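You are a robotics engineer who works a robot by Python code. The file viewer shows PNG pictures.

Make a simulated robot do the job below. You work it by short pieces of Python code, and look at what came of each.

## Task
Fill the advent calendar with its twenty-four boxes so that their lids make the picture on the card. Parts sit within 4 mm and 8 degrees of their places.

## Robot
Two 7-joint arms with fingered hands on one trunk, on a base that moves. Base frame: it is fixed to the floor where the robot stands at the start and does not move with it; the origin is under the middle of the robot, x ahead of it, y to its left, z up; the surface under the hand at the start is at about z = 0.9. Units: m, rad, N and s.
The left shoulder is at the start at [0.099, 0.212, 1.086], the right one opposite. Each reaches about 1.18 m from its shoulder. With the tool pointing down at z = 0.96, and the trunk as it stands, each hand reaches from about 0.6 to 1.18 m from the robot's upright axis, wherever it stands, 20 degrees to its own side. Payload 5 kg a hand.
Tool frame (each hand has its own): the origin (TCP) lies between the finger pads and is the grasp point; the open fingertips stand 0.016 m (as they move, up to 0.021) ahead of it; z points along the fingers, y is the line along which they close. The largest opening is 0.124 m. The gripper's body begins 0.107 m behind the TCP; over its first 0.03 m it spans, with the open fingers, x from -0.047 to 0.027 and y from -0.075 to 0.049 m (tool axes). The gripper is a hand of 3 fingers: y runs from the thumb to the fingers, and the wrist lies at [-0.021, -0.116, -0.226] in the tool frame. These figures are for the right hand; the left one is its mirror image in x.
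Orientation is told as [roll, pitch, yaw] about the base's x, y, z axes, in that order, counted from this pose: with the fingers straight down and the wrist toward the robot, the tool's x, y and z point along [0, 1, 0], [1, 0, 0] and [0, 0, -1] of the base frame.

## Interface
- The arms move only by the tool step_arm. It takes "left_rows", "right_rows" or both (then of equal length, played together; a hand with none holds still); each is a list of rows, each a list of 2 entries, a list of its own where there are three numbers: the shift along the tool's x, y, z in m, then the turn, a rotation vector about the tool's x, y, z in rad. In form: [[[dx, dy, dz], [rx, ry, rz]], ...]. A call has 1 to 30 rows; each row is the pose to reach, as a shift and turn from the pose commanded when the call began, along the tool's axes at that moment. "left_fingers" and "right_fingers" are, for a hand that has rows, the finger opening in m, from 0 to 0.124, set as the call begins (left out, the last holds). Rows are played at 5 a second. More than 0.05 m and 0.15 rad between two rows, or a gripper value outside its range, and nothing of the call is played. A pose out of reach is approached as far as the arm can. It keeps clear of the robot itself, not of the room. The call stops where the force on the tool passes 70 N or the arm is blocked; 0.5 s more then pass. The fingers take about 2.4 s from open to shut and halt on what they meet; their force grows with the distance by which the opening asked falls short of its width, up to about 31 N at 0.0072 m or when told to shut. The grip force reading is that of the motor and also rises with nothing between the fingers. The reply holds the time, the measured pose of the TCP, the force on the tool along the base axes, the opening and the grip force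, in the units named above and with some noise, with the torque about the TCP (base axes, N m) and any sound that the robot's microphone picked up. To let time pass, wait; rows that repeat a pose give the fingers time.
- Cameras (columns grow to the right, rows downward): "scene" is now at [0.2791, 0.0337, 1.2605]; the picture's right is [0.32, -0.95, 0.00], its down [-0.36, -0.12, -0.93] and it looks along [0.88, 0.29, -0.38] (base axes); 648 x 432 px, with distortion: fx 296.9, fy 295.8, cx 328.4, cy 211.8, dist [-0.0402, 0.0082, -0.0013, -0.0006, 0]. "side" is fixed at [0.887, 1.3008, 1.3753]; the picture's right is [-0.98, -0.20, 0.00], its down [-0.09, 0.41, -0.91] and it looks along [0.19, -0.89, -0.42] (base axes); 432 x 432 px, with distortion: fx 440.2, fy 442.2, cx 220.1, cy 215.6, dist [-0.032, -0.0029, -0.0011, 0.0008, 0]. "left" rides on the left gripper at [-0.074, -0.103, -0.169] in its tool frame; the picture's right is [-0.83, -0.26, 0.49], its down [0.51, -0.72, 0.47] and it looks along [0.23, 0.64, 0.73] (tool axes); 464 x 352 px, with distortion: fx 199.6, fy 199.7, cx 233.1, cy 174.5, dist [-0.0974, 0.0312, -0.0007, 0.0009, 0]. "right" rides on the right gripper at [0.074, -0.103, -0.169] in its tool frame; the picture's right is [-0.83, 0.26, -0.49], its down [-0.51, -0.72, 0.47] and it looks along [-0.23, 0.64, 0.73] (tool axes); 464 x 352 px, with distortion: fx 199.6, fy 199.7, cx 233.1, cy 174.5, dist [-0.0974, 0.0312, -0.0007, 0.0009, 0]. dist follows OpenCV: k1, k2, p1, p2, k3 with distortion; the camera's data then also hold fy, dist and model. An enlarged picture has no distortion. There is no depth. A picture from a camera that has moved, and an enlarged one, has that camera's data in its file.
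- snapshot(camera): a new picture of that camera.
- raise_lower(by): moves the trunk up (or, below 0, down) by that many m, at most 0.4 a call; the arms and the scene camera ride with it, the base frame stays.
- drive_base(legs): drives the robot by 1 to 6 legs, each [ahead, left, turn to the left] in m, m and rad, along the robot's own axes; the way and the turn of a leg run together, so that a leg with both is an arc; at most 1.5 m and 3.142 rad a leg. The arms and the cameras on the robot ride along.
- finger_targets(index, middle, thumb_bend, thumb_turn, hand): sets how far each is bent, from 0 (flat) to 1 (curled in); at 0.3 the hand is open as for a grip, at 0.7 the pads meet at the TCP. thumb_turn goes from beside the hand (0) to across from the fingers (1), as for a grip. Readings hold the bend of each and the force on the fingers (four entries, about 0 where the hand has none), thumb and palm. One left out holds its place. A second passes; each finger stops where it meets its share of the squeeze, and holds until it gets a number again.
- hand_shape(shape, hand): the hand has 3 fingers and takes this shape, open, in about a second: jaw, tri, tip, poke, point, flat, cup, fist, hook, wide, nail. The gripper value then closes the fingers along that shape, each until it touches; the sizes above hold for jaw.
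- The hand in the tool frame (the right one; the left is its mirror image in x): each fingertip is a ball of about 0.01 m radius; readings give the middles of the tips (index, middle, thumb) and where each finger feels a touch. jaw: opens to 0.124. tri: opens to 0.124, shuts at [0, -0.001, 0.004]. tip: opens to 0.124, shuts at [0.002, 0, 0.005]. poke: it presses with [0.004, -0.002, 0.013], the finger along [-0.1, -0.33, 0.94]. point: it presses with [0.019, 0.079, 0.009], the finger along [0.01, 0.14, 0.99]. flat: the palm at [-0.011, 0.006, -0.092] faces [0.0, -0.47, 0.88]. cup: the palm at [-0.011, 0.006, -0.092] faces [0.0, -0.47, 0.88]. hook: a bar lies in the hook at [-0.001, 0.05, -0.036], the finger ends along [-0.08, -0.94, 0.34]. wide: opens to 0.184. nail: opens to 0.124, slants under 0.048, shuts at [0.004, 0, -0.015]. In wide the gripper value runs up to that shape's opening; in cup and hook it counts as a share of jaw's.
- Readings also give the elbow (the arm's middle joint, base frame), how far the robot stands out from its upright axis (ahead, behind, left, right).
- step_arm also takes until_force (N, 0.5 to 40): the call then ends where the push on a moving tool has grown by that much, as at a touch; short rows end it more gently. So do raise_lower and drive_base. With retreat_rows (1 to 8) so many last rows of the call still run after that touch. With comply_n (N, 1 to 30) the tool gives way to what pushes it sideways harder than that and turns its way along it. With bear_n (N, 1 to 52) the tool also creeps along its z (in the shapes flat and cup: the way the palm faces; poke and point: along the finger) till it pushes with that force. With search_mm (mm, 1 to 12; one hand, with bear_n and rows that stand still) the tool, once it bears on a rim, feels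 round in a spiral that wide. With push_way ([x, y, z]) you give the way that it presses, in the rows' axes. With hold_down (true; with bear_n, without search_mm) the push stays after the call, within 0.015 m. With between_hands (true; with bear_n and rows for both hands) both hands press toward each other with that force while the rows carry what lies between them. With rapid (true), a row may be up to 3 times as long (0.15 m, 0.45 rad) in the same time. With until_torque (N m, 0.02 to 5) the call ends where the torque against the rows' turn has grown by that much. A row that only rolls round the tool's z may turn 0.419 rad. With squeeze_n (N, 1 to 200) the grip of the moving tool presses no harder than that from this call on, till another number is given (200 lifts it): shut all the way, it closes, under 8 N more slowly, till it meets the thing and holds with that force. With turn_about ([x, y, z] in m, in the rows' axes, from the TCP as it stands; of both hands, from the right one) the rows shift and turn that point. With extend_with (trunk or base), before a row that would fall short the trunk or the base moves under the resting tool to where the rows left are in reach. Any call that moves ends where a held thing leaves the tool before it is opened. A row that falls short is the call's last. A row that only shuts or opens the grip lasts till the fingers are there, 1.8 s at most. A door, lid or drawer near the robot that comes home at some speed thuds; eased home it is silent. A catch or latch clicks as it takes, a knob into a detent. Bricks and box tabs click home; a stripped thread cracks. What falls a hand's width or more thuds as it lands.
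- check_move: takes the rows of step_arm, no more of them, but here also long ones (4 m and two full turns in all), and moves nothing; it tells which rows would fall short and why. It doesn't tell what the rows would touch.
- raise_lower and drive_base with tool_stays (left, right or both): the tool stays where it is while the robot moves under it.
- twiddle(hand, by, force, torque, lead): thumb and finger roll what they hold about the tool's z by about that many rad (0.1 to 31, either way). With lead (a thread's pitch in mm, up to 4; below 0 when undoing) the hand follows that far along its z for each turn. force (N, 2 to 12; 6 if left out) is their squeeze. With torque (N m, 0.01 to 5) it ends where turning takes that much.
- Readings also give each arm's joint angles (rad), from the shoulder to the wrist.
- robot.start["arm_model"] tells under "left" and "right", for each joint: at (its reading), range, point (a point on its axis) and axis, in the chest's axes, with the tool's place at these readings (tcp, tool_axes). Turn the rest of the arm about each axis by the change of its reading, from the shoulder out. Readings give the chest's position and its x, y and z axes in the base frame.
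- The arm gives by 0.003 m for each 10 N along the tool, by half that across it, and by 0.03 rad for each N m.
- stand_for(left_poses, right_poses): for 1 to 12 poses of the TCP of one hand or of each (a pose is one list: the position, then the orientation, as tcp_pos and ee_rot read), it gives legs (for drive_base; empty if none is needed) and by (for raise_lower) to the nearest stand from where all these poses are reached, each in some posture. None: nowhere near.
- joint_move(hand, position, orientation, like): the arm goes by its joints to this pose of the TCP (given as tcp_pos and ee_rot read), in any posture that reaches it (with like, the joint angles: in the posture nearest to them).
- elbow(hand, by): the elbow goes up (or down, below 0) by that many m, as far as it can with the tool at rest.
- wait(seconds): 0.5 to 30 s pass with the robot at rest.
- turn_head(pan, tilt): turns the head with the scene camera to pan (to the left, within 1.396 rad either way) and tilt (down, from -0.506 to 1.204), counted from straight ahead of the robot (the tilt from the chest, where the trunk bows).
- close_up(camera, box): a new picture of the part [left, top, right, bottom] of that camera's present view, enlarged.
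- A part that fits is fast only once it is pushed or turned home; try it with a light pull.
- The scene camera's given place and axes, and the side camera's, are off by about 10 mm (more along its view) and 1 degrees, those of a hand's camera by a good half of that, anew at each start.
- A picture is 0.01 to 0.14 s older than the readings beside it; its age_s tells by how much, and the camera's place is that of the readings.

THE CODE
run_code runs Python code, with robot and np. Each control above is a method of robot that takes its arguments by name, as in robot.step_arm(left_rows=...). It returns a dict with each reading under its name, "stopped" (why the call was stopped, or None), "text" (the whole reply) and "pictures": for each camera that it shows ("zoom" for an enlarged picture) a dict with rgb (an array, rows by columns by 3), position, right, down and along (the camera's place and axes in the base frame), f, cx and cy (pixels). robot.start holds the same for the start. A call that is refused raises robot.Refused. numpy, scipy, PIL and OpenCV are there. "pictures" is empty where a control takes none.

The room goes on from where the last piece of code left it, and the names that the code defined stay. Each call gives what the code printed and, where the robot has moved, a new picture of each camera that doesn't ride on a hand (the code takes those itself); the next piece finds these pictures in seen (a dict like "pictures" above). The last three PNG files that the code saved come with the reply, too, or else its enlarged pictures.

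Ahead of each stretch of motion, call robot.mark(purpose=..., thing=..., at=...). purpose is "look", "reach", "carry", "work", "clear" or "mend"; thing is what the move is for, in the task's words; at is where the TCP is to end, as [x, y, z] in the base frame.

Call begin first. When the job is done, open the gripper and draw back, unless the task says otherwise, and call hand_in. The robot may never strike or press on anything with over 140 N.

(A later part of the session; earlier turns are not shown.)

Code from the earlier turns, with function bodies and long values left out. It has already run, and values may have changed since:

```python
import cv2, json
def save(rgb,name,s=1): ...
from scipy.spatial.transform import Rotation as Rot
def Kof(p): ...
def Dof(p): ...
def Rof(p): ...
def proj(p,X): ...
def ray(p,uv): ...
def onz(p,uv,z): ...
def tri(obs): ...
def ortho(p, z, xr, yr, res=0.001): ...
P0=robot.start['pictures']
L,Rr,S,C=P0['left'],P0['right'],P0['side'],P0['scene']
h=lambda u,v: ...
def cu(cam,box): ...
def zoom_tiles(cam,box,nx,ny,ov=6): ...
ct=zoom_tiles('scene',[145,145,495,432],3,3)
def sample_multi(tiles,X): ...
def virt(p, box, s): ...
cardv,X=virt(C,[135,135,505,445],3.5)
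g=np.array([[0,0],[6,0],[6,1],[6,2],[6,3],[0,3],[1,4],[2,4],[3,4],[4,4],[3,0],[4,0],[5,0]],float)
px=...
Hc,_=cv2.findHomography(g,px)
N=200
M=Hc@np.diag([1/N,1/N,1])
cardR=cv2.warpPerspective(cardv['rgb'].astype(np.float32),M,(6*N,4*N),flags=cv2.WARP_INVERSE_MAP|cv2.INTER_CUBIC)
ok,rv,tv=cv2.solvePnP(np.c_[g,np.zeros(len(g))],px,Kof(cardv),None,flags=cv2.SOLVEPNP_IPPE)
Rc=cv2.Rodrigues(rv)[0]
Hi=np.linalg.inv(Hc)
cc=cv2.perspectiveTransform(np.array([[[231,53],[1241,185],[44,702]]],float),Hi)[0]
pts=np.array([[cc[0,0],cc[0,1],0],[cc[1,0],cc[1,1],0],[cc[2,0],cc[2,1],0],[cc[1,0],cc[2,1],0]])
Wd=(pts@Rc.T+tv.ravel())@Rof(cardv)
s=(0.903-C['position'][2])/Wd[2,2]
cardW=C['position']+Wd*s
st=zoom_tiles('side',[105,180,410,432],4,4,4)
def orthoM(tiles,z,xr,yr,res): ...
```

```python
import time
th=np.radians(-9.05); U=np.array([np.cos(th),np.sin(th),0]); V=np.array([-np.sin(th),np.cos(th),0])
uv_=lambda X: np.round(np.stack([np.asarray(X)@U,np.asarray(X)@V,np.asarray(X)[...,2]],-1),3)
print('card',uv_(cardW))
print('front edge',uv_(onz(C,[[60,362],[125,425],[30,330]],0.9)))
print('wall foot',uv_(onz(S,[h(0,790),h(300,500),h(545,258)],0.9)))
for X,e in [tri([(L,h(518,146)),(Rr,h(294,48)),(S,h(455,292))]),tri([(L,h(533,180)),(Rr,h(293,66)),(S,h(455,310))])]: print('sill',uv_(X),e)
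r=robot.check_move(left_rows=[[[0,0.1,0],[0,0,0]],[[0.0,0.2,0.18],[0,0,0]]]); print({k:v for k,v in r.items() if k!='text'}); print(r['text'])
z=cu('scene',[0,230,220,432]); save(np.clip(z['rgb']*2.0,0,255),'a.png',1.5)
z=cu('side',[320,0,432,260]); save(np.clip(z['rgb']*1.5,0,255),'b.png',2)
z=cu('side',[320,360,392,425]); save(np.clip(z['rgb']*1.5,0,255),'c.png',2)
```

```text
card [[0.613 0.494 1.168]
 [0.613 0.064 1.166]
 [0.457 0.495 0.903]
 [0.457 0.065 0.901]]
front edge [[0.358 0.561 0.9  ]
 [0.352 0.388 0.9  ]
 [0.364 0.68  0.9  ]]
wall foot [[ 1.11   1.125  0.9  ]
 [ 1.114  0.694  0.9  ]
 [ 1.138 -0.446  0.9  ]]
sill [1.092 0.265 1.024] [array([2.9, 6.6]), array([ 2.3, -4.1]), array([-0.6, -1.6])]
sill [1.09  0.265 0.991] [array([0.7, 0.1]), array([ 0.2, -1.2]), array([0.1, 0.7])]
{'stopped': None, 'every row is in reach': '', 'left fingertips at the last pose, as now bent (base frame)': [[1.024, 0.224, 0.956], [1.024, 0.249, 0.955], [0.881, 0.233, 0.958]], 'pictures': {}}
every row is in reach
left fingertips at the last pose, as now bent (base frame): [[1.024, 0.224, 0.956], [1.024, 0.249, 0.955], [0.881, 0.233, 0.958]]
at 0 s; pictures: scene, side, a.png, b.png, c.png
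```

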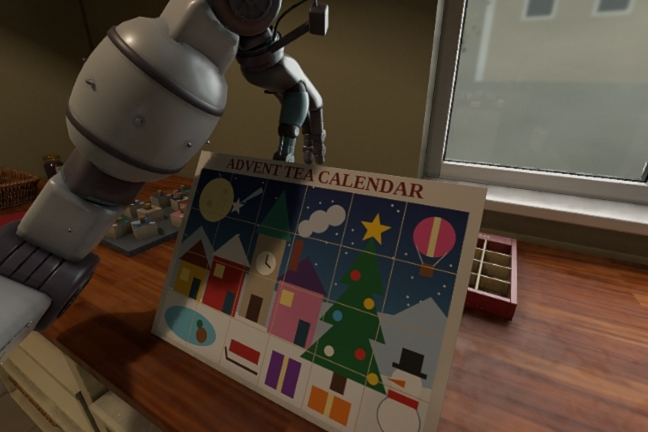

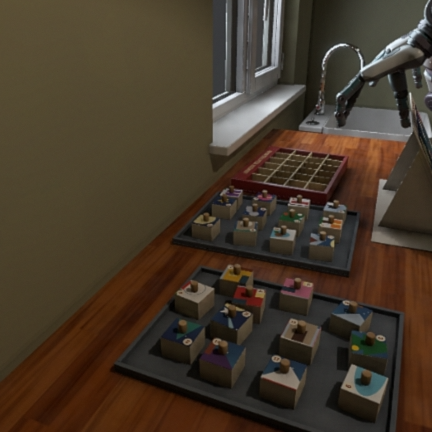

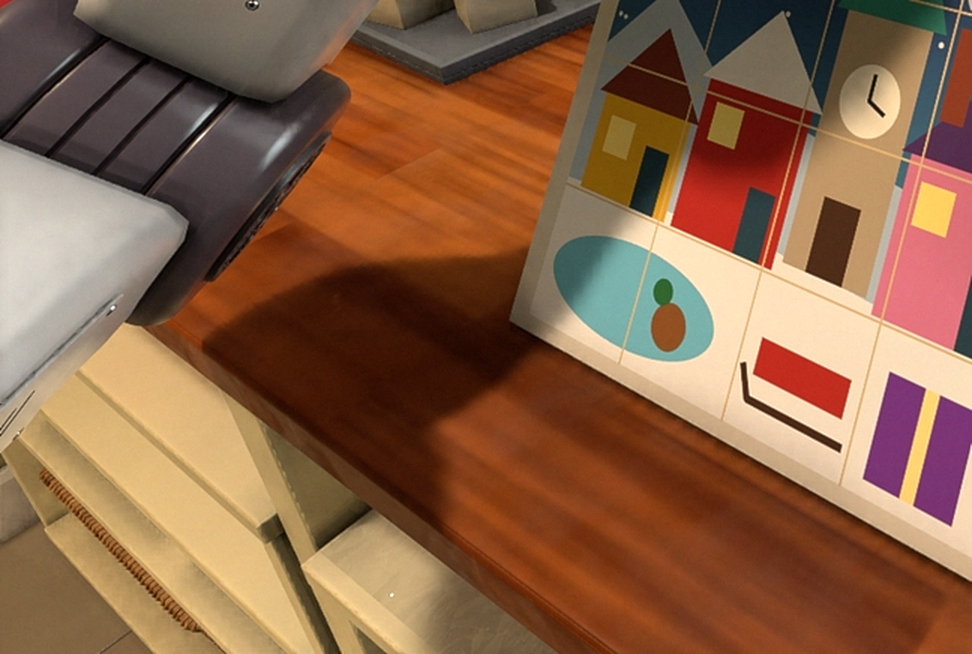

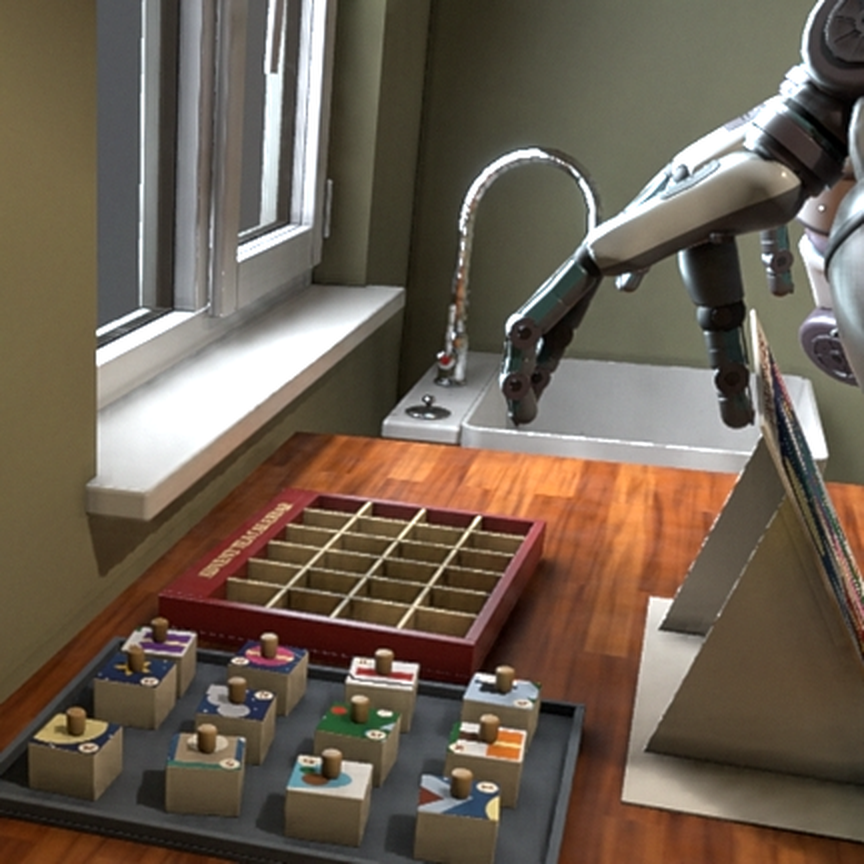

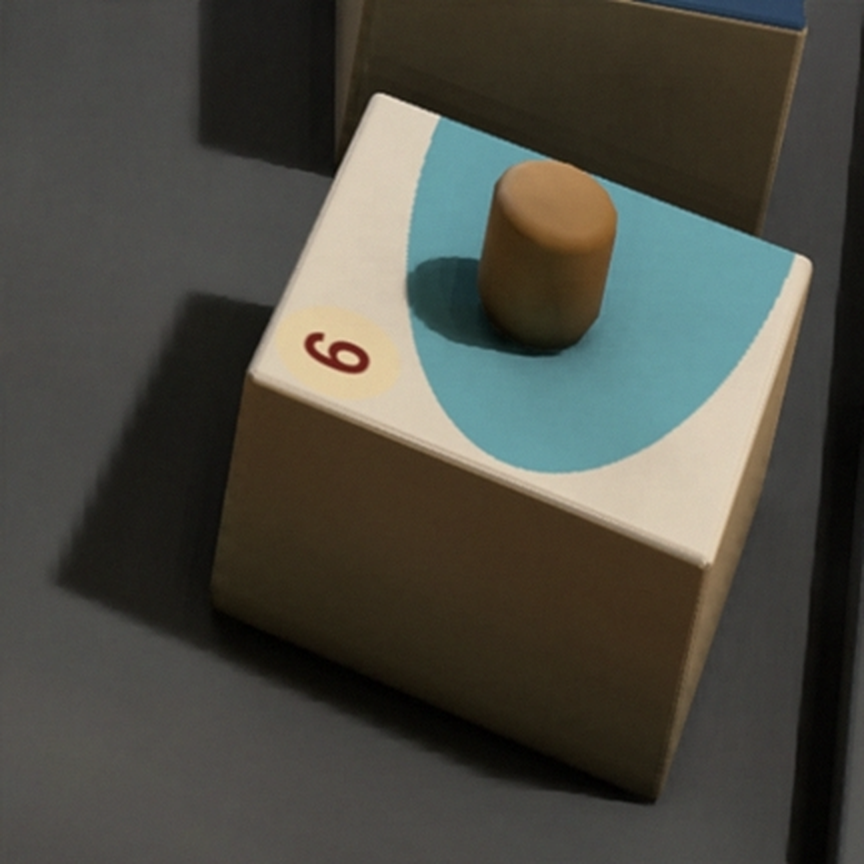

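```python
robot.mark(purpose='reach',thing='boxes (raise the trunk to reach over the card)',at=[0.753,0.234,1.42])
r=robot.raise_lower(by=0.28)
print(r['text'])
```

```text
clock: 4.0
left_tcp_pos: [0.758, 0.2341, 1.4173]
left_ee_rot: [0.002, 0.0, -0.002]
left_ft_force: [0.7, -0.5, 0.1]
left_torque: [0.04, 0.05, 0.01]
left_grip_width: 0.1235
left_grasp_force: 0.0
left_shape: jaw
left_bend: [0.3, 0.3, 0.3, 0.97]
left_finger forces: [0.1, 0.1, 0.0, 0.1, 0.0, 0.1]
left_fingertips: [[-0.0087, 0.0715, 0.0032], [0.017, 0.0714, 0.005], [-0.0003, -0.0719, 0.0015]]
left_joint angles: [1.524, 0.579, -0.599, 1.627, 0.862, -1.923, 0.562]
left_elbow: [0.4224, 0.4559, 1.3162]
right_tcp_pos: [0.6397, -0.2774, 1.4312]
right_ee_rot: [0.0, 0.004, 0.002]
right_ft_force: [1.0, 0.1, 0.8]
right_torque: [-0.01, 0.04, 0.02]
right_grip_width: 0.1236
right_grasp_force: 0.0
right_shape: jaw
right_bend: [0.3, 0.3, 0.3, 0.97]
right_finger forces: [0.0, 0.0, 0.1, 0.1, 0.0, 0.0]
right_fingertips: [[0.0088, 0.0715, 0.0035], [-0.0153, 0.0723, 0.0051], [0.0001, -0.0717, 0.002]]
right_joint angles: [1.709, 0.948, -0.878, 1.911, -1.883, 1.801, -2.347]
right_elbow: [0.3146, -0.5828, 1.3874]
trunk travel left (down, up): [-0.555, 0.008]
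robot x, y, heading: [0.0011, 0.0003, -0.0]
stands out: [0.853, 0.26, 0.553, 0.679]
chest position: [-0.0047, -0.0003, 1.3746]
chest axes: [[0.9872, 0.0, -0.1595], [-0.0001, 1.0, -0.0001], [0.1595, 0.0001, 0.9872]]
head pan, tilt: [0.321, 0.389]
at 4 s; pictures: scene, side
```

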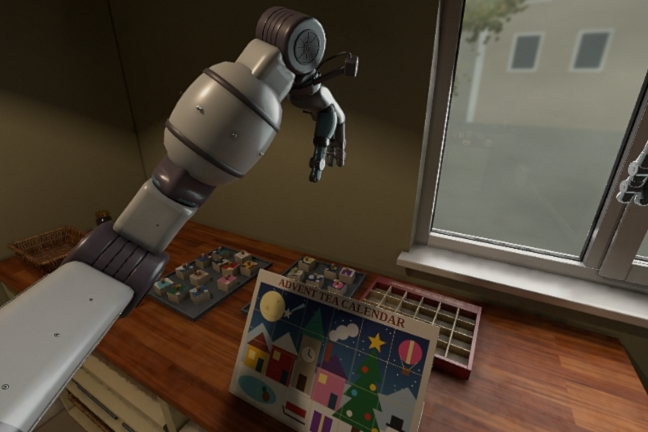

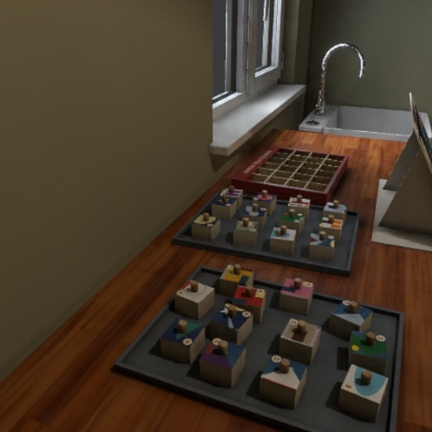

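```python
def snap(cam): return robot.snapshot(camera=cam)['pictures'][cam]
R1=r
L1,Rr1,C1=snap('left'),snap('right'),snap('scene')
print({k:v for k,v in C1.items() if k!='rgb'})
save(L1['rgb'],'l1.png',2);save(Rr1['rgb'],'r1.png',2);save(np.clip(C1['rgb']*1.6,0,255),'c1.png',2)
print(uv_(onz(C1,[[95,352],[160,400],[195,428]],0.9)))
```

```text
{'position': array([0.1453, 0.0339, 1.5709]), 'right': array([ 3.160e-01, -9.488e-01, -5.000e-04]), 'down': array([-0.362 , -0.1201, -0.9244]), 'along': array([ 0.877 ,  0.2923, -0.3814]), 'f': 296.9, 'cx': 328.4, 'cy': 211.8, 'fy': 295.8, 'dist': array([-0.0402,  0.0082, -0.0013, -0.0006,  0.    ]), 'model': 'radial', 'age_s': 0.108}
[[0.364 0.909 0.9  ]
 [0.362 0.62  0.9  ]
 [0.358 0.495 0.9  ]]
at 4 s; pictures: l1.png, r1.png, c1.png
```

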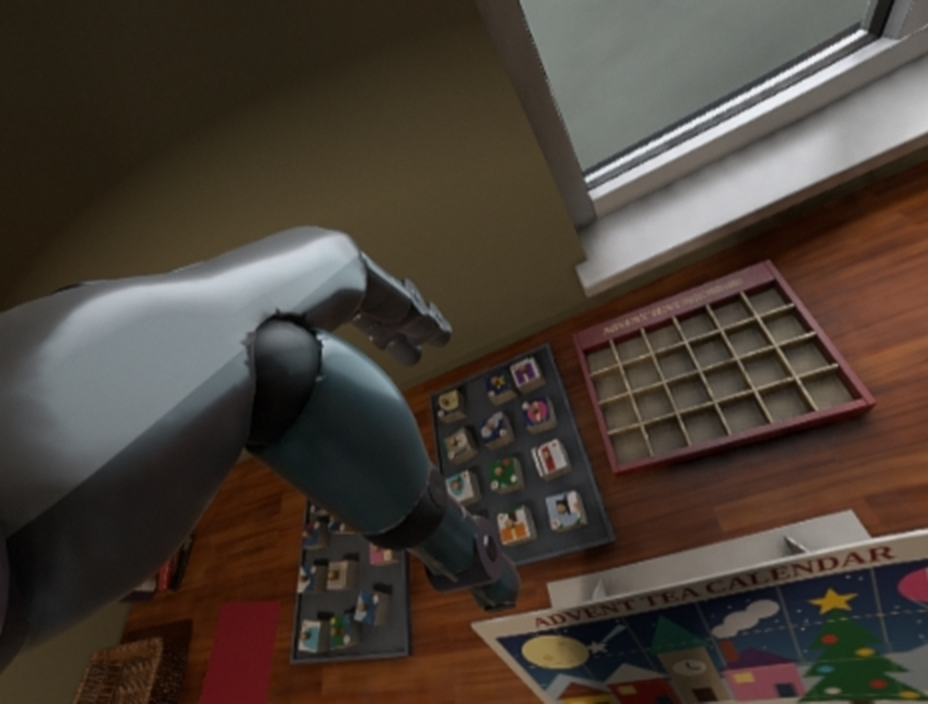

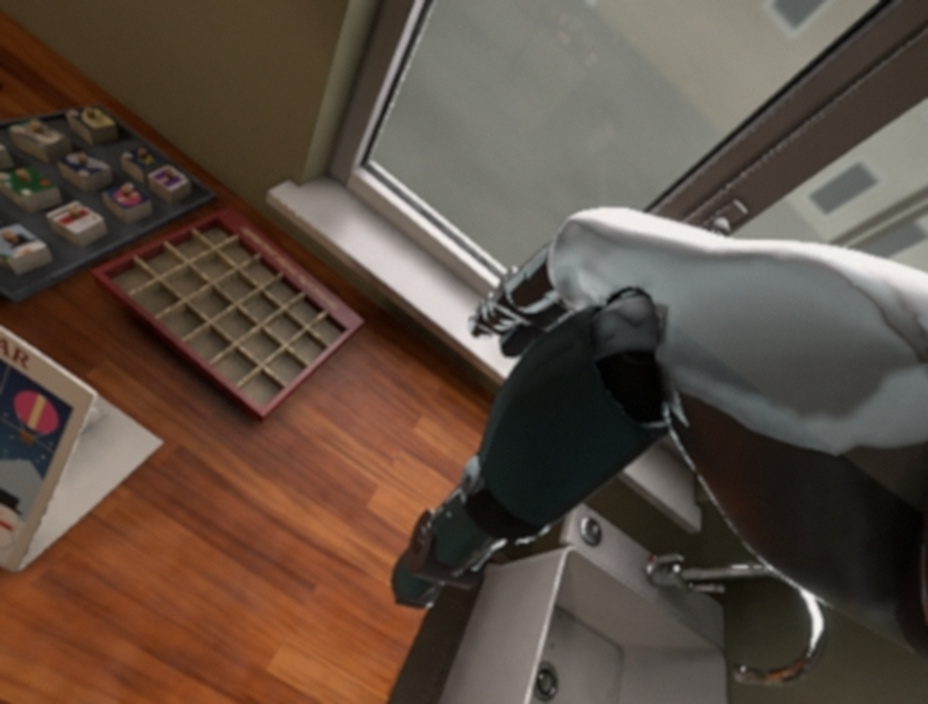

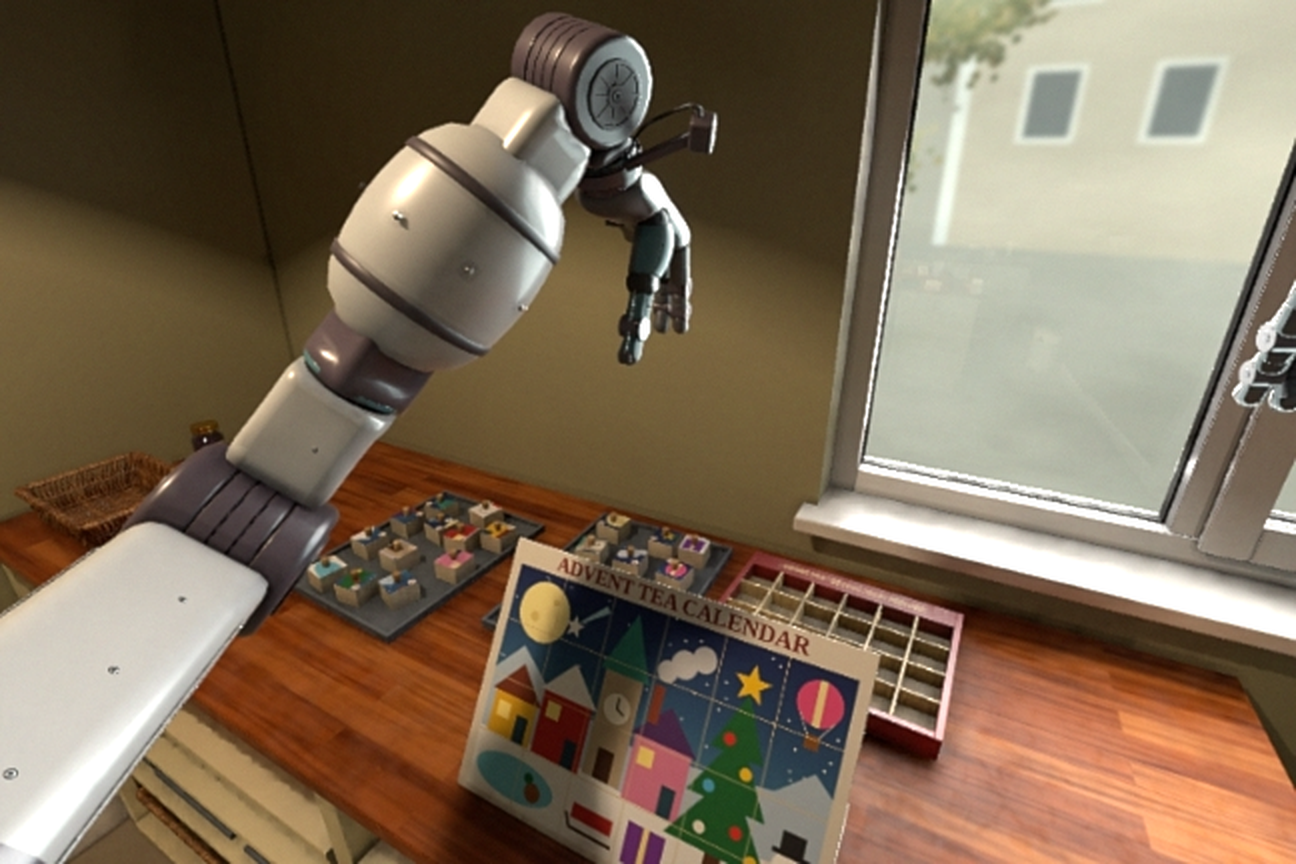

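```python
AM=robot.start['arm_model']
R0=np.array([[0,1,0],[1,0,0],[0,0,-1.]]).T  # columns tool axes at rpy=0
def rpy2R(rpy): return Rot.from_euler('xyz',rpy).as_matrix()@R0
def R2rpy(R): return Rot.from_matrix(R@R0.T).as_euler('xyz')
def rod(a,t):
    K=np.array([[0,-a[2],a[1]],[a[2],0,-a[0]],[-a[1],a[0],0]]);return np.eye(3)+np.sin(t)*K+(1-np.cos(t))*K@K
class Arm:
    def __init__(s,m):
        s.at=np.array(m['at']);s.rng=np.array(m['range']);s.p=np.array(m['point']);s.a=np.array(m['axis']);s.a/=np.linalg.norm(s.a,axis=1,keepdims=True)
        s.tcp=np.array(m['tcp']);u,_,v=np.linalg.svd(np.array(m['tool_axes']).T);s.R=u@v
    def fk(s,q,ch):
        R=ch[1].copy();t=ch[0].copy();P=[];A=[]
        for i in range(7):
            p=R@s.p[i]+t;a=R@s.a[i];P.append(p);A.append(a)
            Q=rod(a,q[i]-s.at[i]);R=Q@R;t=Q@(t-p)+p
        return R@s.tcp+t,R@s.R,np.array(P),np.array(A)
    def jac(s,q,ch):
        x,R,P,A=s.fk(q,ch);return x,R,P,np.vstack([np.cross(A,x-P).T,A.T])
AL,AR=Arm(AM['left']),Arm(AM['right'])
def chest(r):
    u,_,v=np.linalg.svd(np.array(r['chest axes']).T);return np.array(r['chest position'],float),u@v
for rr in (robot.start,R1):
    x,R,P,A=AL.fk(rr['left_joint angles'],chest(rr));print(x,rr['left_tcp_pos'],R2rpy(R),P[3],rr['left_elbow'],P[5],P[1])
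x,R,P,A=AL.fk(R1['left_joint angles'],chest(R1))
print(np.linalg.norm(P[3]-P[1]),np.linalg.norm(P[5]-P[3]))
im=np.clip(cv2.resize(C1['rgb'],None,fx=2,fy=2)*1.6,0,255).astype(np.uint8).copy()
fa=(P[3]-P[5])/np.linalg.norm(P[3]-P[5])
def circ(im,p,X,rad,s=2,col=(0,255,0)):
    d=X-p['position'];d/=np.linalg.norm(d);a=np.cross(d,[0,0,1]);a/=np.linalg.norm(a);b=np.cross(d,a)
    t=np.linspace(0,2*np.pi,40)[:,None];uv=proj(p,X+rad*(np.cos(t)*a+np.sin(t)*b))*s+.5
    cv2.polylines(im,[np.nan_to_num(uv).astype(np.int32)],True,col,1)
for d,rad in [(0,0.055),(0.07,0.05),(0.14,0.07),(0.18,0.08),(0.22,0.07),(0.29,0.05),(0.36,0.055),(0.443,0.08)]: circ(im,C1,P[5]+fa*d,rad)
circ(im,C1,x+R@np.array([-0.074,-0.103,-0.169]),0.025)
for t in R1['left_fingertips']: circ(im,C1,x+R@np.array(t),0.01,col=(255,0,0))
save(im,'arm.png')
```

```text
[0.75294427 0.23342174 1.13961108] [0.7528, 0.2336, 1.14] [ 0.0009291   0.00133851 -0.00073404] [0.47865668 0.50018837 1.03244274] [0.48, 0.5015, 1.0294] [0.63746833 0.25469704 1.36522262] [0.09894804 0.2119     1.08639997]
[0.75752474 0.23157381 1.4183044 ] [0.758, 0.2341, 1.4173] [ 2.62445547e-04  3.78739209e-05 -3.48964156e-03] [0.42388152 0.45625209 1.31580235] [0.4224, 0.4559, 1.3162] [0.64181523 0.25331542 1.64375151] [0.01503169 0.21140083 1.37138897]
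0.4797918277659344 0.44297747647140506
at 4 s; pictures: arm.png
```

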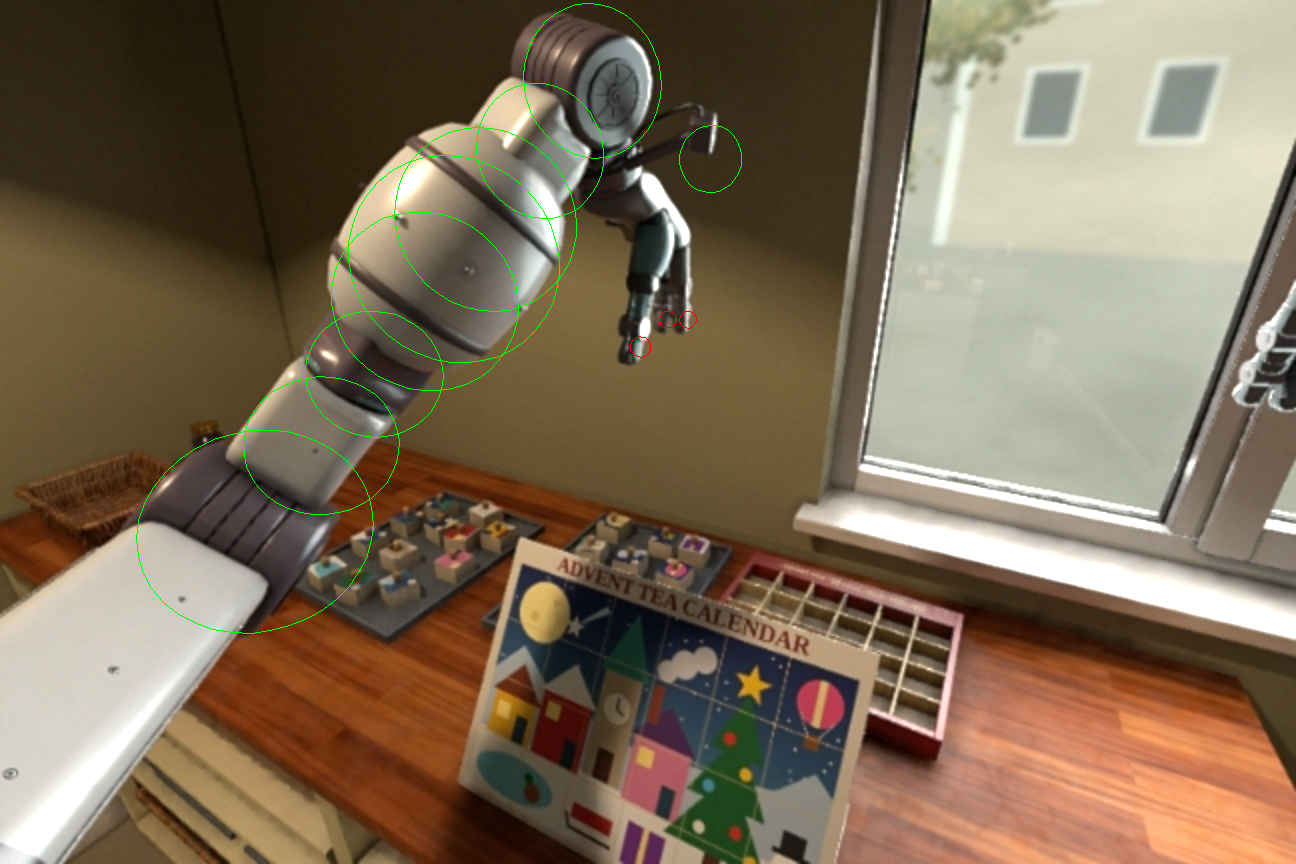

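```python
np.set_printoptions(precision=4,suppress=True,linewidth=160)
I3=(np.zeros(3),np.eye(3))
for A_ in (AL,AR):
    x,R,P,A=A_.fk(np.zeros(7),I3);print(x);print(R);print(np.c_[P,A])
```

```text
[-0.0232  0.1903 -1.1697]
[[ 0.0001  0.7986 -0.6019]
 [ 1.     -0.0002  0.    ]
 [-0.0001 -0.6019 -0.7986]]
[[ 0.02    0.1279  0.      0.     -1.      0.    ]
 [ 0.02    0.2117  0.      1.      0.     -0.    ]
 [ 0.02    0.2117 -0.1435  0.0001  0.      1.    ]
 [ 0.0559  0.2117 -0.4784 -0.0001 -1.     -0.    ]
 [ 0.02    0.2116 -0.6197  0.0001  0.      1.    ]
 [ 0.0201  0.2117 -0.92   -0.0001 -1.      0.    ]
 [ 0.0201  0.2117 -0.9749  0.      0.0001  1.    ]]
[-0.0235 -0.1904 -1.1698]
[[-0.0001  0.7986 -0.6019]
 [ 1.      0.     -0.0001]
 [-0.0001 -0.6019 -0.7986]]
[[ 0.02   -0.128   0.      0.     -1.      0.    ]
 [ 0.02   -0.2117  0.     -1.      0.      0.    ]
 [ 0.0199 -0.2117 -0.1436 -0.0001  0.     -1.    ]
 [ 0.0559 -0.2117 -0.4784  0.0001 -1.      0.    ]
 [ 0.02   -0.2117 -0.6197  0.     -0.     -1.    ]
 [ 0.0199 -0.2117 -0.92    0.0001 -1.     -0.    ]
 [ 0.0198 -0.2117 -0.975  -0.     -0.0001 -1.    ]]
at 4 s; pictures: none, as the robot has not moved
```

```python
SH=np.array([0.02,0.2117,0]);UA=np.array([0.0359,0,-0.4784]);FA=np.array([-0.0359,0,-0.4416])
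_x,RT0,_P,_A=AL.fk(np.zeros(7),I3); WT=RT0.T@(_P[5]-_x)
def nrm(v): return v/np.linalg.norm(v,axis=-1,keepdims=True)
def Ry(t):
    c,s=np.cos(t),np.sin(t);o=np.zeros_like(t);return np.stack([np.stack([c,o,s],-1),np.stack([o,o+1,o],-1),np.stack([-s,o,c],-1)],-2)
def Rz(t):
    t=np.asarray(t,float);c,s=np.cos(t),np.sin(t);o=np.zeros_like(t);return np.stack([np.stack([c,-s,o],-1),np.stack([s,c,o],-1),np.stack([o,o,o+1],-1)],-2)
wrap=lambda a:(a+np.pi)%(2*np.pi)-np.pi
lu,lf=np.linalg.norm(UA),np.linalg.norm(FA);q4o=np.arctan2(0.0359,0.4784)+np.arctan2(0.0359,0.4416)
def ik(x,R,phi,ch):
    # x (...,3) R (...,3,3) phi (...); returns q, S,E,W, ok
    Sw=ch[0]+ch[1]@SH; W=x+R@WT; d=W-Sw; D=np.linalg.norm(d,axis=-1)
    c=(D**2-lu**2-lf**2)/(2*lu*lf); ok=c<1; q4=np.arccos(np.clip(c,-1,0.99999))+q4o
    n=nrm(d); dn=nrm(np.array([0,0,-1.])-n*(-n[...,2:3])); lf_=np.cross(n,dn)
    e=dn*np.cos(phi)[...,None]+lf_*np.sin(phi)[...,None]
    w0=UA+Ry(-q4)@FA; n0=nrm(w0); e0=nrm(UA-n0*(n0@UA)[...,None])
    B0=np.stack([n0,e0,np.cross(n0,e0)],-1); B1=np.stack([n,e,np.cross(n,e)],-1)
    Rw=B1@np.swapaxes(B0,-1,-2); Rs=ch[1].T@Rw
    q2=np.arcsin(np.clip(-Rs[...,1,2],-1,1)); q1=-np.arctan2(Rs[...,0,2],Rs[...,2,2]); q3=np.arctan2(Rs[...,1,0],Rs[...,1,1])
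    q1=np.where(q1<-1.5,q1+2*np.pi,q1)
    M=np.swapaxes(Rw@Ry(-q4),-1,-2)@R@RT0.T
    b=np.arccos(np.clip(M[...,2,2],-1,1)); q5=np.arctan2(M[...,1,2],M[...,0,2]); q7=np.arctan2(M[...,2,1],-M[...,2,0])
    q=np.stack([q1,q2,q3,q4,q5,-b,q7],-1)
    return q,Sw,Sw+Rw@UA,W,ok
def swivel(S_,E,W):
    n=nrm(W-S_);dn=nrm(np.array([0,0,-1.])+n*n[2]);l=np.cross(n,dn);return np.arctan2((E-S_)@l,(E-S_)@dn)
x,R,P,A=AL.fk(R1['left_joint angles'],chest(R1));ph=swivel(P[1],P[3],P[5]);print(np.degrees(ph),ik(x,R,np.array(ph),chest(R1))[0],R1['left_joint angles'])
x,R,P,A=AL.fk(robot.start['left_joint angles'],chest(robot.start));print(np.degrees(swivel(P[1],P[3],P[5])))
# obstacles
cO=cardW[2].copy();ce1=nrm(cardW[3]-cardW[2]);ce2=nrm(cardW[0]-cardW[2]);cl1=0.431;cl2=np.linalg.norm(cardW[0]-cardW[2])
def dcard(X):
    d=X-cO;a=np.clip(d@ce1,0,cl1);b=np.clip(d@ce2,0,cl2);return np.linalg.norm(d-a[...,None]*ce1-b[...,None]*ce2,axis=-1)
def dwall(X):
    u=X@U;v=X@V;z=X[...,2]
    ds=np.linalg.norm(np.stack([np.maximum(1.085-u,0),np.maximum(v-0.27,0),np.maximum(np.maximum(z-1.024,0.99-z),0)],-1),axis=-1)
    return np.minimum(1.115-u,ds)
FS=[(0,0.055),(0.07,0.05),(0.14,0.072),(0.18,0.082),(0.22,0.072),(0.29,0.05),(0.36,0.055),(0.443,0.08)]
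HS=[([-0.074,-0.103,-0.18],0.025),([0.01,-0.06,-0.15],0.04),([0.01,-0.01,-0.11],0.04),([0.0,0.035,-0.065],0.028),([0,-0.045,-0.075],0.022)]
def clear(x,R,Sw,E,W):
    f=nrm(E-W);pts=[(W+f*d,r) for d,r in FS]+[(E+(Sw-E)*t,0.06) for t in (0.2,0.4)]+[(x+R@np.array(p),r) for p,r in HS]
    return np.min([dcard(p)-r for p,r in pts],0),np.min([dwall(p)-r for p,r in pts],0)
t2={2:(378,252),9:(640,228),7:(812,383),14:(297,423),21:(505,415),4:(652,462),17:(252,640),13:(466,686),11:(750,660),6:(254,902),3:(448,932),18:(627,884)}
t1={22:(397,241),24:(690,288),10:(843,307),5:(375,474),20:(583,497),12:(805,528),19:(323,685),15:(547,717),8:(769,749),1:(295,891),16:(510,938),23:(733,970)}
BX={k:np.array([1.15-r*4e-4,0.95-c*4e-4]) for k,(c,r) in t2.items()};BX.update({k:np.array([1.2-r*4e-4,0.58-c*4e-4]) for k,(c,r) in t1.items()})
CELL={2:(0,2),9:(3,5),7:(2,0),14:(1,3),21:(0,1),4:(2,1),17:(1,1),13:(2,2),11:(2,3),6:(3,0),3:(1,4),18:(1,5),22:(0,0),24:(0,4),10:(3,3),5:(1,2),20:(0,3),12:(0,5),19:(3,1),15:(2,4),8:(3,2),1:(1,0),16:(3,4),23:(2,5)}
UP={2:80,9:-21,7:-98,14:-103,21:158,4:178,17:-105,13:-105,11:172,6:-19,3:177,18:-120,22:81,24:84,10:-3,5:93,20:177,12:-11,19:-93,15:78,8:-93,1:178,16:-6,23:80}
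assert len(set(CELL.values()))==24
calth=np.radians(-12.5);cu_=np.array([np.cos(calth),np.sin(calth)]);cv_=np.array([-cu_[1],cu_[0]]);calc=np.array([0.912,0.012])
cellxy=lambda r,c:calc+cu_*(1.5-r)*0.054+cv_*(2.5-c)*0.054
ch1=chest(R1)
def chest_at(u,v,hd,ch=ch1):
    Q=Rz(hd);return (u*U+v*V+Q@ch[0],Q@ch[1])
YAW=np.radians(np.arange(-180,180,10.));PHI=np.radians(np.arange(60,181,10.))
def feas(xy,ch,yaws,z=0.955):
    Y,Ph=np.meshgrid(yaws,PHI,indexing='ij');R=Rz(Y)@R0;x=np.broadcast_to(np.r_[xy,z],Y.shape+(3,))
    q,Sw,E,W,ok=ik(x,R,Ph,ch);m=np.minimum(q-AL.rng[:,0],AL.rng[:,1]-q).min(-1)
    c1,c2=clear(x,R,Sw,E,W);D=np.linalg.norm(W-Sw,axis=-1)
    return np.minimum.reduce([c1,c2+0.02,0.92-D+0.01,m*0.3]),q
def boxscore(k,ch):
    d=np.radians(-12.5-UP[k]);a=feas(BX[k],ch,YAW)[0].max(1);b=feas(cellxy(*CELL[k]),ch,YAW+d)[0].max(1);s=np.minimum(a,b);i=s.argmax();return s[i],np.degrees(YAW[i]),np.degrees(wrap(YAW[i]+d))
for u in (0.0,0.04):
  for hd in (-9,-30,-50,-70):
    for v in (0,0.15,0.3,0.45):
        ch=chest_at(u,v,np.radians(hd));s={k:boxscore(k,ch)[0] for k in BX};ks=sorted(s,key=s.get)
        print(u,hd,v,'nbad',sum(x<0.015 for x in s.values()),[(k,round(s[k],3)) for k in ks[:5]])
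```

```text
44.63966556634254 [ 1.5238  0.579  -0.599   1.627   0.8619 -1.923   0.5621] [1.524, 0.579, -0.599, 1.627, 0.862, -1.923, 0.562]
47.95687885511152
0.0 -9 0 nbad 13 [(2, np.float64(-0.133)), (14, np.float64(-0.093)), (9, np.float64(-0.093)), (21, np.float64(-0.082)), (20, np.float64(-0.054))]
0.0 -9 0.15 nbad 10 [(20, np.float64(-0.046)), (2, np.float64(-0.045)), (14, np.float64(-0.043)), (21, np.float64(-0.041)), (9, np.float64(-0.016))]
0.0 -9 0.3 nbad 10 [(20, np.float64(-0.071)), (12, np.float64(-0.049)), (24, np.float64(-0.039)), (14, np.float64(-0.027)), (21, np.float64(-0.02))]
0.0 -9 0.45 nbad 17 [(12, np.float64(-0.124)), (20, np.float64(-0.106)), (24, np.float64(-0.099)), (18, np.float64(-0.079)), (2, np.float64(-0.052))]
0.0 -30 0 nbad 6 [(2, np.float64(-0.091)), (14, np.float64(-0.054)), (9, np.float64(-0.045)), (21, np.float64(-0.022)), (17, np.float64(-0.008))]
0.0 -30 0.15 nbad 2 [(2, np.float64(0.004)), (14, np.float64(0.013)), (20, np.float64(0.026)), (21, np.float64(0.031)), (9, np.float64(0.037))]
0.0 -30 0.3 nbad 1 [(20, np.float64(0.004)), (12, np.float64(0.025)), (14, np.float64(0.026)), (9, np.float64(0.034)), (23, np.float64(0.035))]
0.0 -30 0.45 nbad 5 [(12, np.float64(-0.053)), (20, np.float64(-0.032)), (24, np.float64(-0.026)), (18, np.float64(-0.008)), (23, np.float64(0.015))]
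0.0 -50 0 nbad 5 [(2, np.float64(-0.077)), (14, np.float64(-0.046)), (9, np.float64(-0.026)), (21, np.float64(0.001)), (17, np.float64(0.004))]
0.0 -50 0.15 nbad 0 [(2, np.float64(0.024)), (14, np.float64(0.048)), (10, np.float64(0.052)), (9, np.float64(0.055)), (6, np.float64(0.059))]
0.0 -50 0.3 nbad 0 [(9, np.float64(0.055)), (23, np.float64(0.057)), (22, np.float64(0.06)), (20, np.float64(0.061)), (10, np.float64(0.062))]
0.0 -50 0.45 nbad 0 [(12, np.float64(0.019)), (20, np.float64(0.039)), (23, np.float64(0.043)), (24, np.float64(0.046)), (3, np.float64(0.053))]
0.0 -70 0 nbad 6 [(2, np.float64(-0.094)), (14, np.float64(-0.067)), (9, np.float64(-0.037)), (17, np.float64(-0.023)), (21, np.float64(-0.013))]
0.0 -70 0.15 nbad 1 [(2, np.float64(0.014)), (14, np.float64(0.04)), (19, np.float64(0.045)), (6, np.float64(0.05)), (16, np.float64(0.054))]
0.0 -70 0.3 nbad 0 [(23, np.float64(0.054)), (10, np.float64(0.059)), (22, np.float64(0.06)), (9, np.float64(0.062)), (6, np.float64(0.063))]
0.0 -70 0.45 nbad 0 [(3, np.float64(0.053)), (23, np.float64(0.056)), (22, np.float64(0.06)), (9, np.float64(0.064)), (10, np.float64(0.064))]
0.04 -9 0 nbad 8 [(2, np.float64(-0.103)), (14, np.float64(-0.065)), (9, np.float64(-0.061)), (21, np.float64(-0.05)), (17, np.float64(-0.024))]
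0.04 -9 0.15 nbad 4 [(2, np.float64(-0.013)), (14, np.float64(-0.012)), (20, np.float64(-0.007)), (21, np.float64(-0.003)), (9, np.float64(0.019))]
0.04 -9 0.3 nbad 4 [(20, np.float64(-0.032)), (12, np.float64(-0.014)), (14, np.float64(-0.011)), (24, np.float64(-0.002)), (21, np.float64(0.018))]
0.04 -9 0.45 nbad 12 [(12, np.float64(-0.092)), (20, np.float64(-0.071)), (24, np.float64(-0.065)), (18, np.float64(-0.047)), (23, np.float64(-0.031))]
0.04 -30 0 nbad 4 [(2, np.float64(-0.062)), (14, np.float64(-0.027)), (9, np.float64(-0.014)), (21, np.float64(0.007)), (17, np.float64(0.022))]
0.04 -30 0.15 nbad 0 [(2, np.float64(0.035)), (14, np.float64(0.041)), (10, np.float64(0.052)), (9, np.float64(0.058)), (22, np.float64(0.06))]
0.04 -30 0.3 nbad 0 [(23, np.float64(0.041)), (20, np.float64(0.043)), (9, np.float64(0.048)), (10, np.float64(0.059)), (12, np.float64(0.059))]
0.04 -30 0.45 nbad 3 [(12, np.float64(-0.021)), (20, np.float64(0.004)), (24, np.float64(0.007)), (18, np.float64(0.022)), (23, np.float64(0.031))]
0.04 -50 0 nbad 3 [(2, np.float64(-0.051)), (14, np.float64(-0.021)), (9, np.float64(0.003)), (17, np.float64(0.024)), (21, np.float64(0.03))]
0.04 -50 0.15 nbad 0 [(14, np.float64(0.051)), (2, np.float64(0.053)), (19, np.float64(0.059)), (6, np.float64(0.06)), (10, np.float64(0.06))]
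0.04 -50 0.3 nbad 0 [(22, np.float64(0.06)), (9, np.float64(0.064)), (10, np.float64(0.064)), (24, np.float64(0.066)), (6, np.float64(0.067))]
0.04 -50 0.45 nbad 0 [(23, np.float64(0.037)), (20, np.float64(0.042)), (12, np.float64(0.051)), (3, np.float64(0.051)), (22, np.float64(0.06))]
0.04 -70 0 nbad 6 [(2, np.float64(-0.07)), (14, np.float64(-0.044)), (9, np.float64(-0.01)), (17, np.float64(-0.001)), (23, np.float64(0.005))]
0.04 -70 0.15 nbad 0 [(2, np.float64(0.042)), (19, np.float64(0.043)), (6, np.float64(0.048)), (16, np.float64(0.054)), (14, np.float64(0.055))]
0.04 -70 0.3 nbad 0 [(22, np.float64(0.06)), (23, np.float64(0.061)), (10, np.float64(0.063)), (24, np.float64(0.066)), (9, np.float64(0.068))]
0.04 -70 0.45 nbad 0 [(22, np.float64(0.06)), (3, np.float64(0.062)), (10, np.float64(0.064)), (24, np.float64(0.066)), (23, np.float64(0.069))]
at 4 s; pictures: none, as the robot has not moved
```

```python
robot.mark(purpose='look',thing='floor and counter front before driving',at=R1['left_tcp_pos'])
r=robot.turn_head(pan=0.95,tilt=1.15)
C2=snap('scene');print({k:v for k,v in C2.items() if k!='rgb'})
save(255*(C2['rgb']/255.)**0.6,'c2.png',2)
o=ortho(C2,0.0,(-0.8,0.8),(-0.6,1.2),0.002);save(255*(o/255.)**0.6,'floor.png')
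```

```text
{'position': array([0.0786, 0.0534, 1.5023]), 'right': array([ 0.8138, -0.5811,  0.0001]), 'down': array([-0.5306, -0.7432, -0.4077]), 'along': array([ 0.237 ,  0.3318, -0.9131]), 'f': 296.9, 'cx': 328.4, 'cy': 211.8, 'fy': 295.8, 'dist': array([-0.0402,  0.0082, -0.0013, -0.0006,  0.    ]), 'model': 'radial', 'age_s': 0.115}
at 6 s; pictures: scene, side, c2.png, floor.png
```

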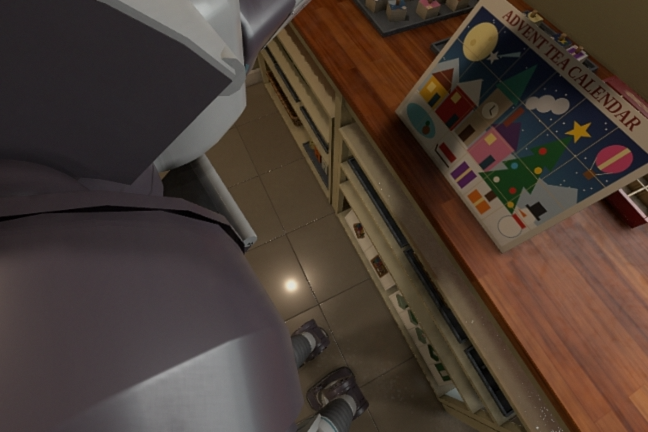

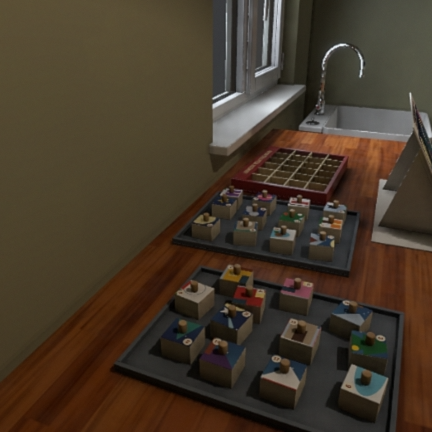

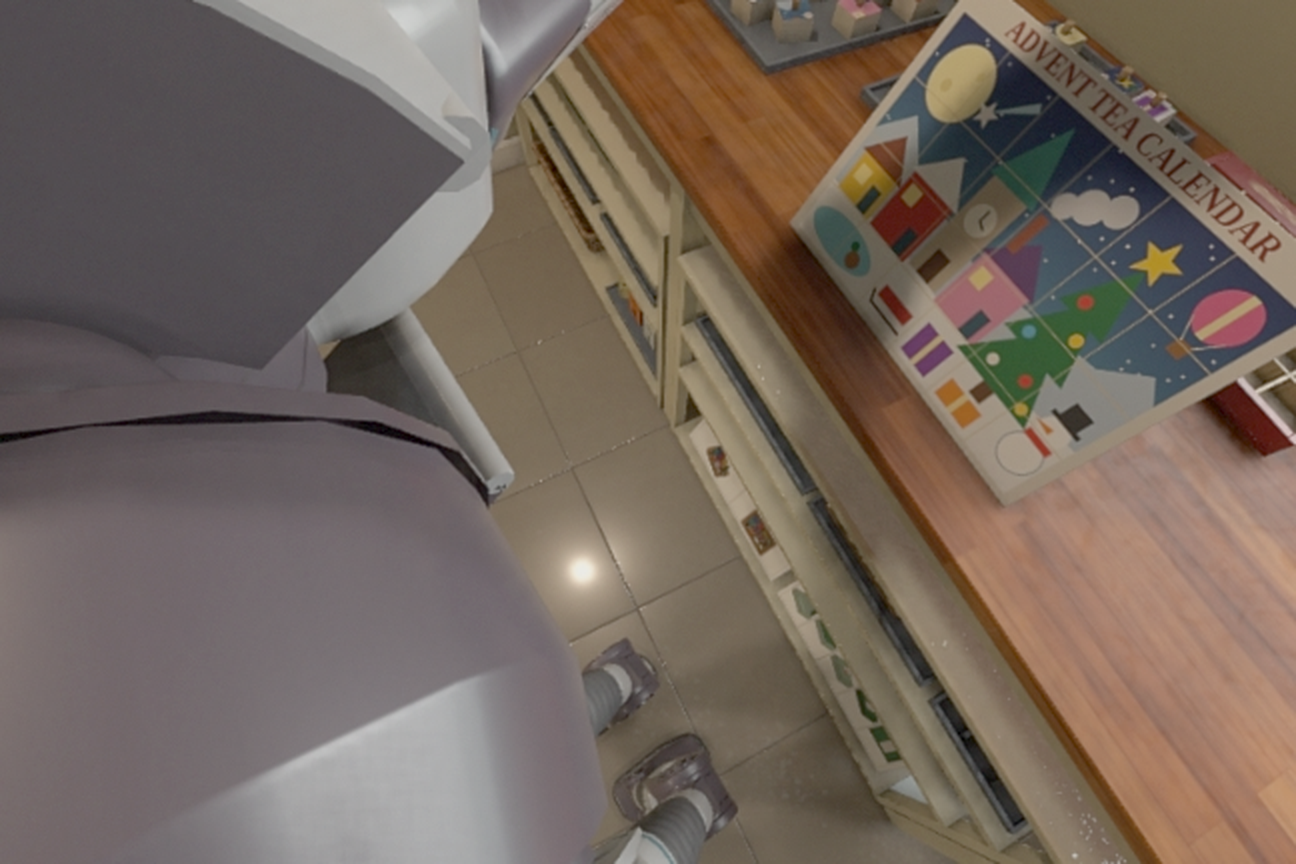

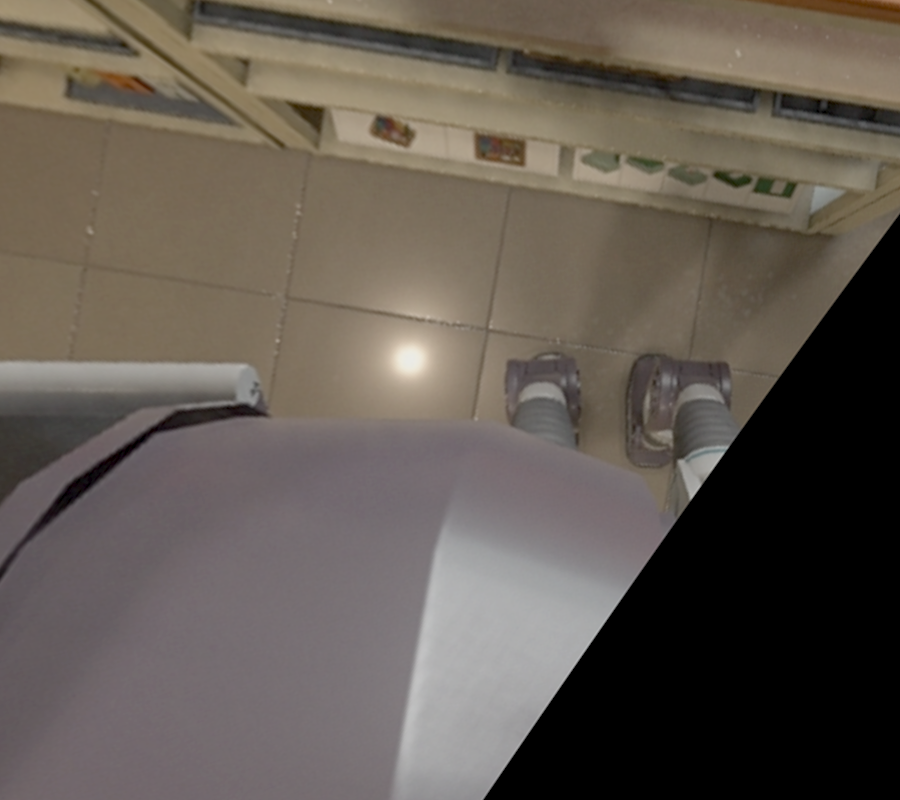

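```python
def boxscore2(k,ch,phis):
    d=np.radians(-12.5-UP[k]);ii=[int(round((p-60)/10)) for p in phis]
    a=feas(BX[k],ch,YAW)[0][:,ii].min(1);b=feas(cellxy(*CELL[k]),ch,YAW+d)[0][:,ii].min(1);s=np.minimum(a,b);i=s.argmax();return s[i],np.degrees(YAW[i]),np.degrees(wrap(YAW[i]+d))
for phis in ([80,90,100],[100,110,120],[120,130,140]):
  res=[]
  for u in (0.0,0.05,0.09):
    for hd in (-25,-40,-55,-70):
      for v in (0.2,0.3,0.4,0.5):
        ch=chest_at(u,v,np.radians(hd));s={k:boxscore2(k,ch,phis)[0] for k in BX};ks=sorted(s,key=s.get)
        res.append((round(float(s[ks[0]]),3),u,hd,v,[(k,round(float(s[k]),3)) for k in ks[:5]]))
  res.sort(reverse=True);print(phis)
  for x_ in res[:8]:print('  ',x_)
```

```text
[80, 90, 100]
   (0.002, 0.0, -40, 0.3, [(23, 0.002), (19, 0.005), (10, 0.006), (9, 0.006), (18, 0.008)])
   (-0.0, 0.09, -25, 0.3, [(9, -0.0), (18, 0.01), (24, 0.01), (14, 0.013), (16, 0.013)])
   (-0.001, 0.09, -40, 0.3, [(3, -0.001), (18, 0.002), (6, 0.009), (9, 0.016), (23, 0.018)])
   (-0.003, 0.09, -40, 0.4, [(6, -0.003), (3, -0.0), (18, 0.01), (23, 0.016), (12, 0.018)])
   (-0.004, 0.05, -25, 0.3, [(9, -0.004), (23, 0.0), (13, 0.007), (10, 0.009), (19, 0.011)])
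   (-0.004, 0.05, -25, 0.2, [(10, -0.004), (9, -0.001), (8, -0.001), (19, 0.003), (1, 0.008)])
   (-0.005, 0.05, -40, 0.4, [(18, -0.005), (23, 0.002), (3, 0.003), (9, 0.006), (24, 0.011)])
   (-0.007, 0.0, -40, 0.2, [(10, -0.007), (8, -0.005), (9, -0.004), (18, -0.0), (19, 0.004)])
[100, 110, 120]
   (0.029, 0.05, -25, 0.2, [(10, 0.029), (9, 0.031), (15, 0.039), (6, 0.041), (14, 0.043)])
   (0.015, 0.05, -25, 0.3, [(23, 0.015), (9, 0.015), (3, 0.019), (20, 0.033), (10, 0.038)])
   (0.006, 0.0, -25, 0.2, [(10, 0.006), (9, 0.008), (14, 0.008), (20, 0.009), (23, 0.013)])
   (-0.002, 0.05, -25, 0.4, [(12, -0.002), (23, 0.007), (3, 0.011), (6, 0.012), (20, 0.015)])
   (-0.004, 0.09, -25, 0.2, [(3, -0.004), (18, 0.015), (9, 0.037), (15, 0.042), (13, 0.045)])
   (-0.013, 0.0, -25, 0.3, [(20, -0.013), (9, -0.004), (23, -0.002), (12, 0.007), (10, 0.013)])
   (-0.031, 0.09, -25, 0.5, [(6, -0.031), (12, -0.031), (24, 0.0), (3, 0.003), (20, 0.007)])
   (-0.043, 0.0, -25, 0.4, [(12, -0.043), (20, -0.03), (24, -0.019), (23, -0.007), (18, -0.0)])
[120, 130, 140]
   (-0.04, 0.0, -25, 0.2, [(17, -0.04), (20, -0.024), (14, -0.022), (18, -0.021), (13, -0.019)])
   (-0.075, 0.0, -25, 0.3, [(3, -0.075), (18, -0.059), (14, -0.055), (6, -0.03), (20, -0.029)])
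   (-0.082, 0.09, -25, 0.2, [(18, -0.082), (3, -0.08), (1, -0.06), (6, -0.059), (16, -0.047)])
   (-0.084, 0.09, -25, 0.4, [(6, -0.084), (3, -0.081), (13, -0.079), (18, -0.075), (17, -0.061)])
   (-0.086, 0.0, -25, 0.4, [(3, -0.086), (6, -0.078), (18, -0.06), (12, -0.043), (14, -0.032)])
   (-0.087, 0.05, -25, 0.4, [(3, -0.087), (6, -0.077), (18, -0.07), (13, -0.046), (9, -0.037)])
   (-0.09, 0.05, -25, 0.2, [(3, -0.09), (18, -0.08), (1, -0.038), (16, -0.031), (17, -0.029)])
   (-0.095, 0.09, -25, 0.3, [(18, -0.095), (6, -0.085), (3, -0.076), (13, -0.062), (11, -0.057)])
at 6 s; pictures: none, as the robot has not moved
```

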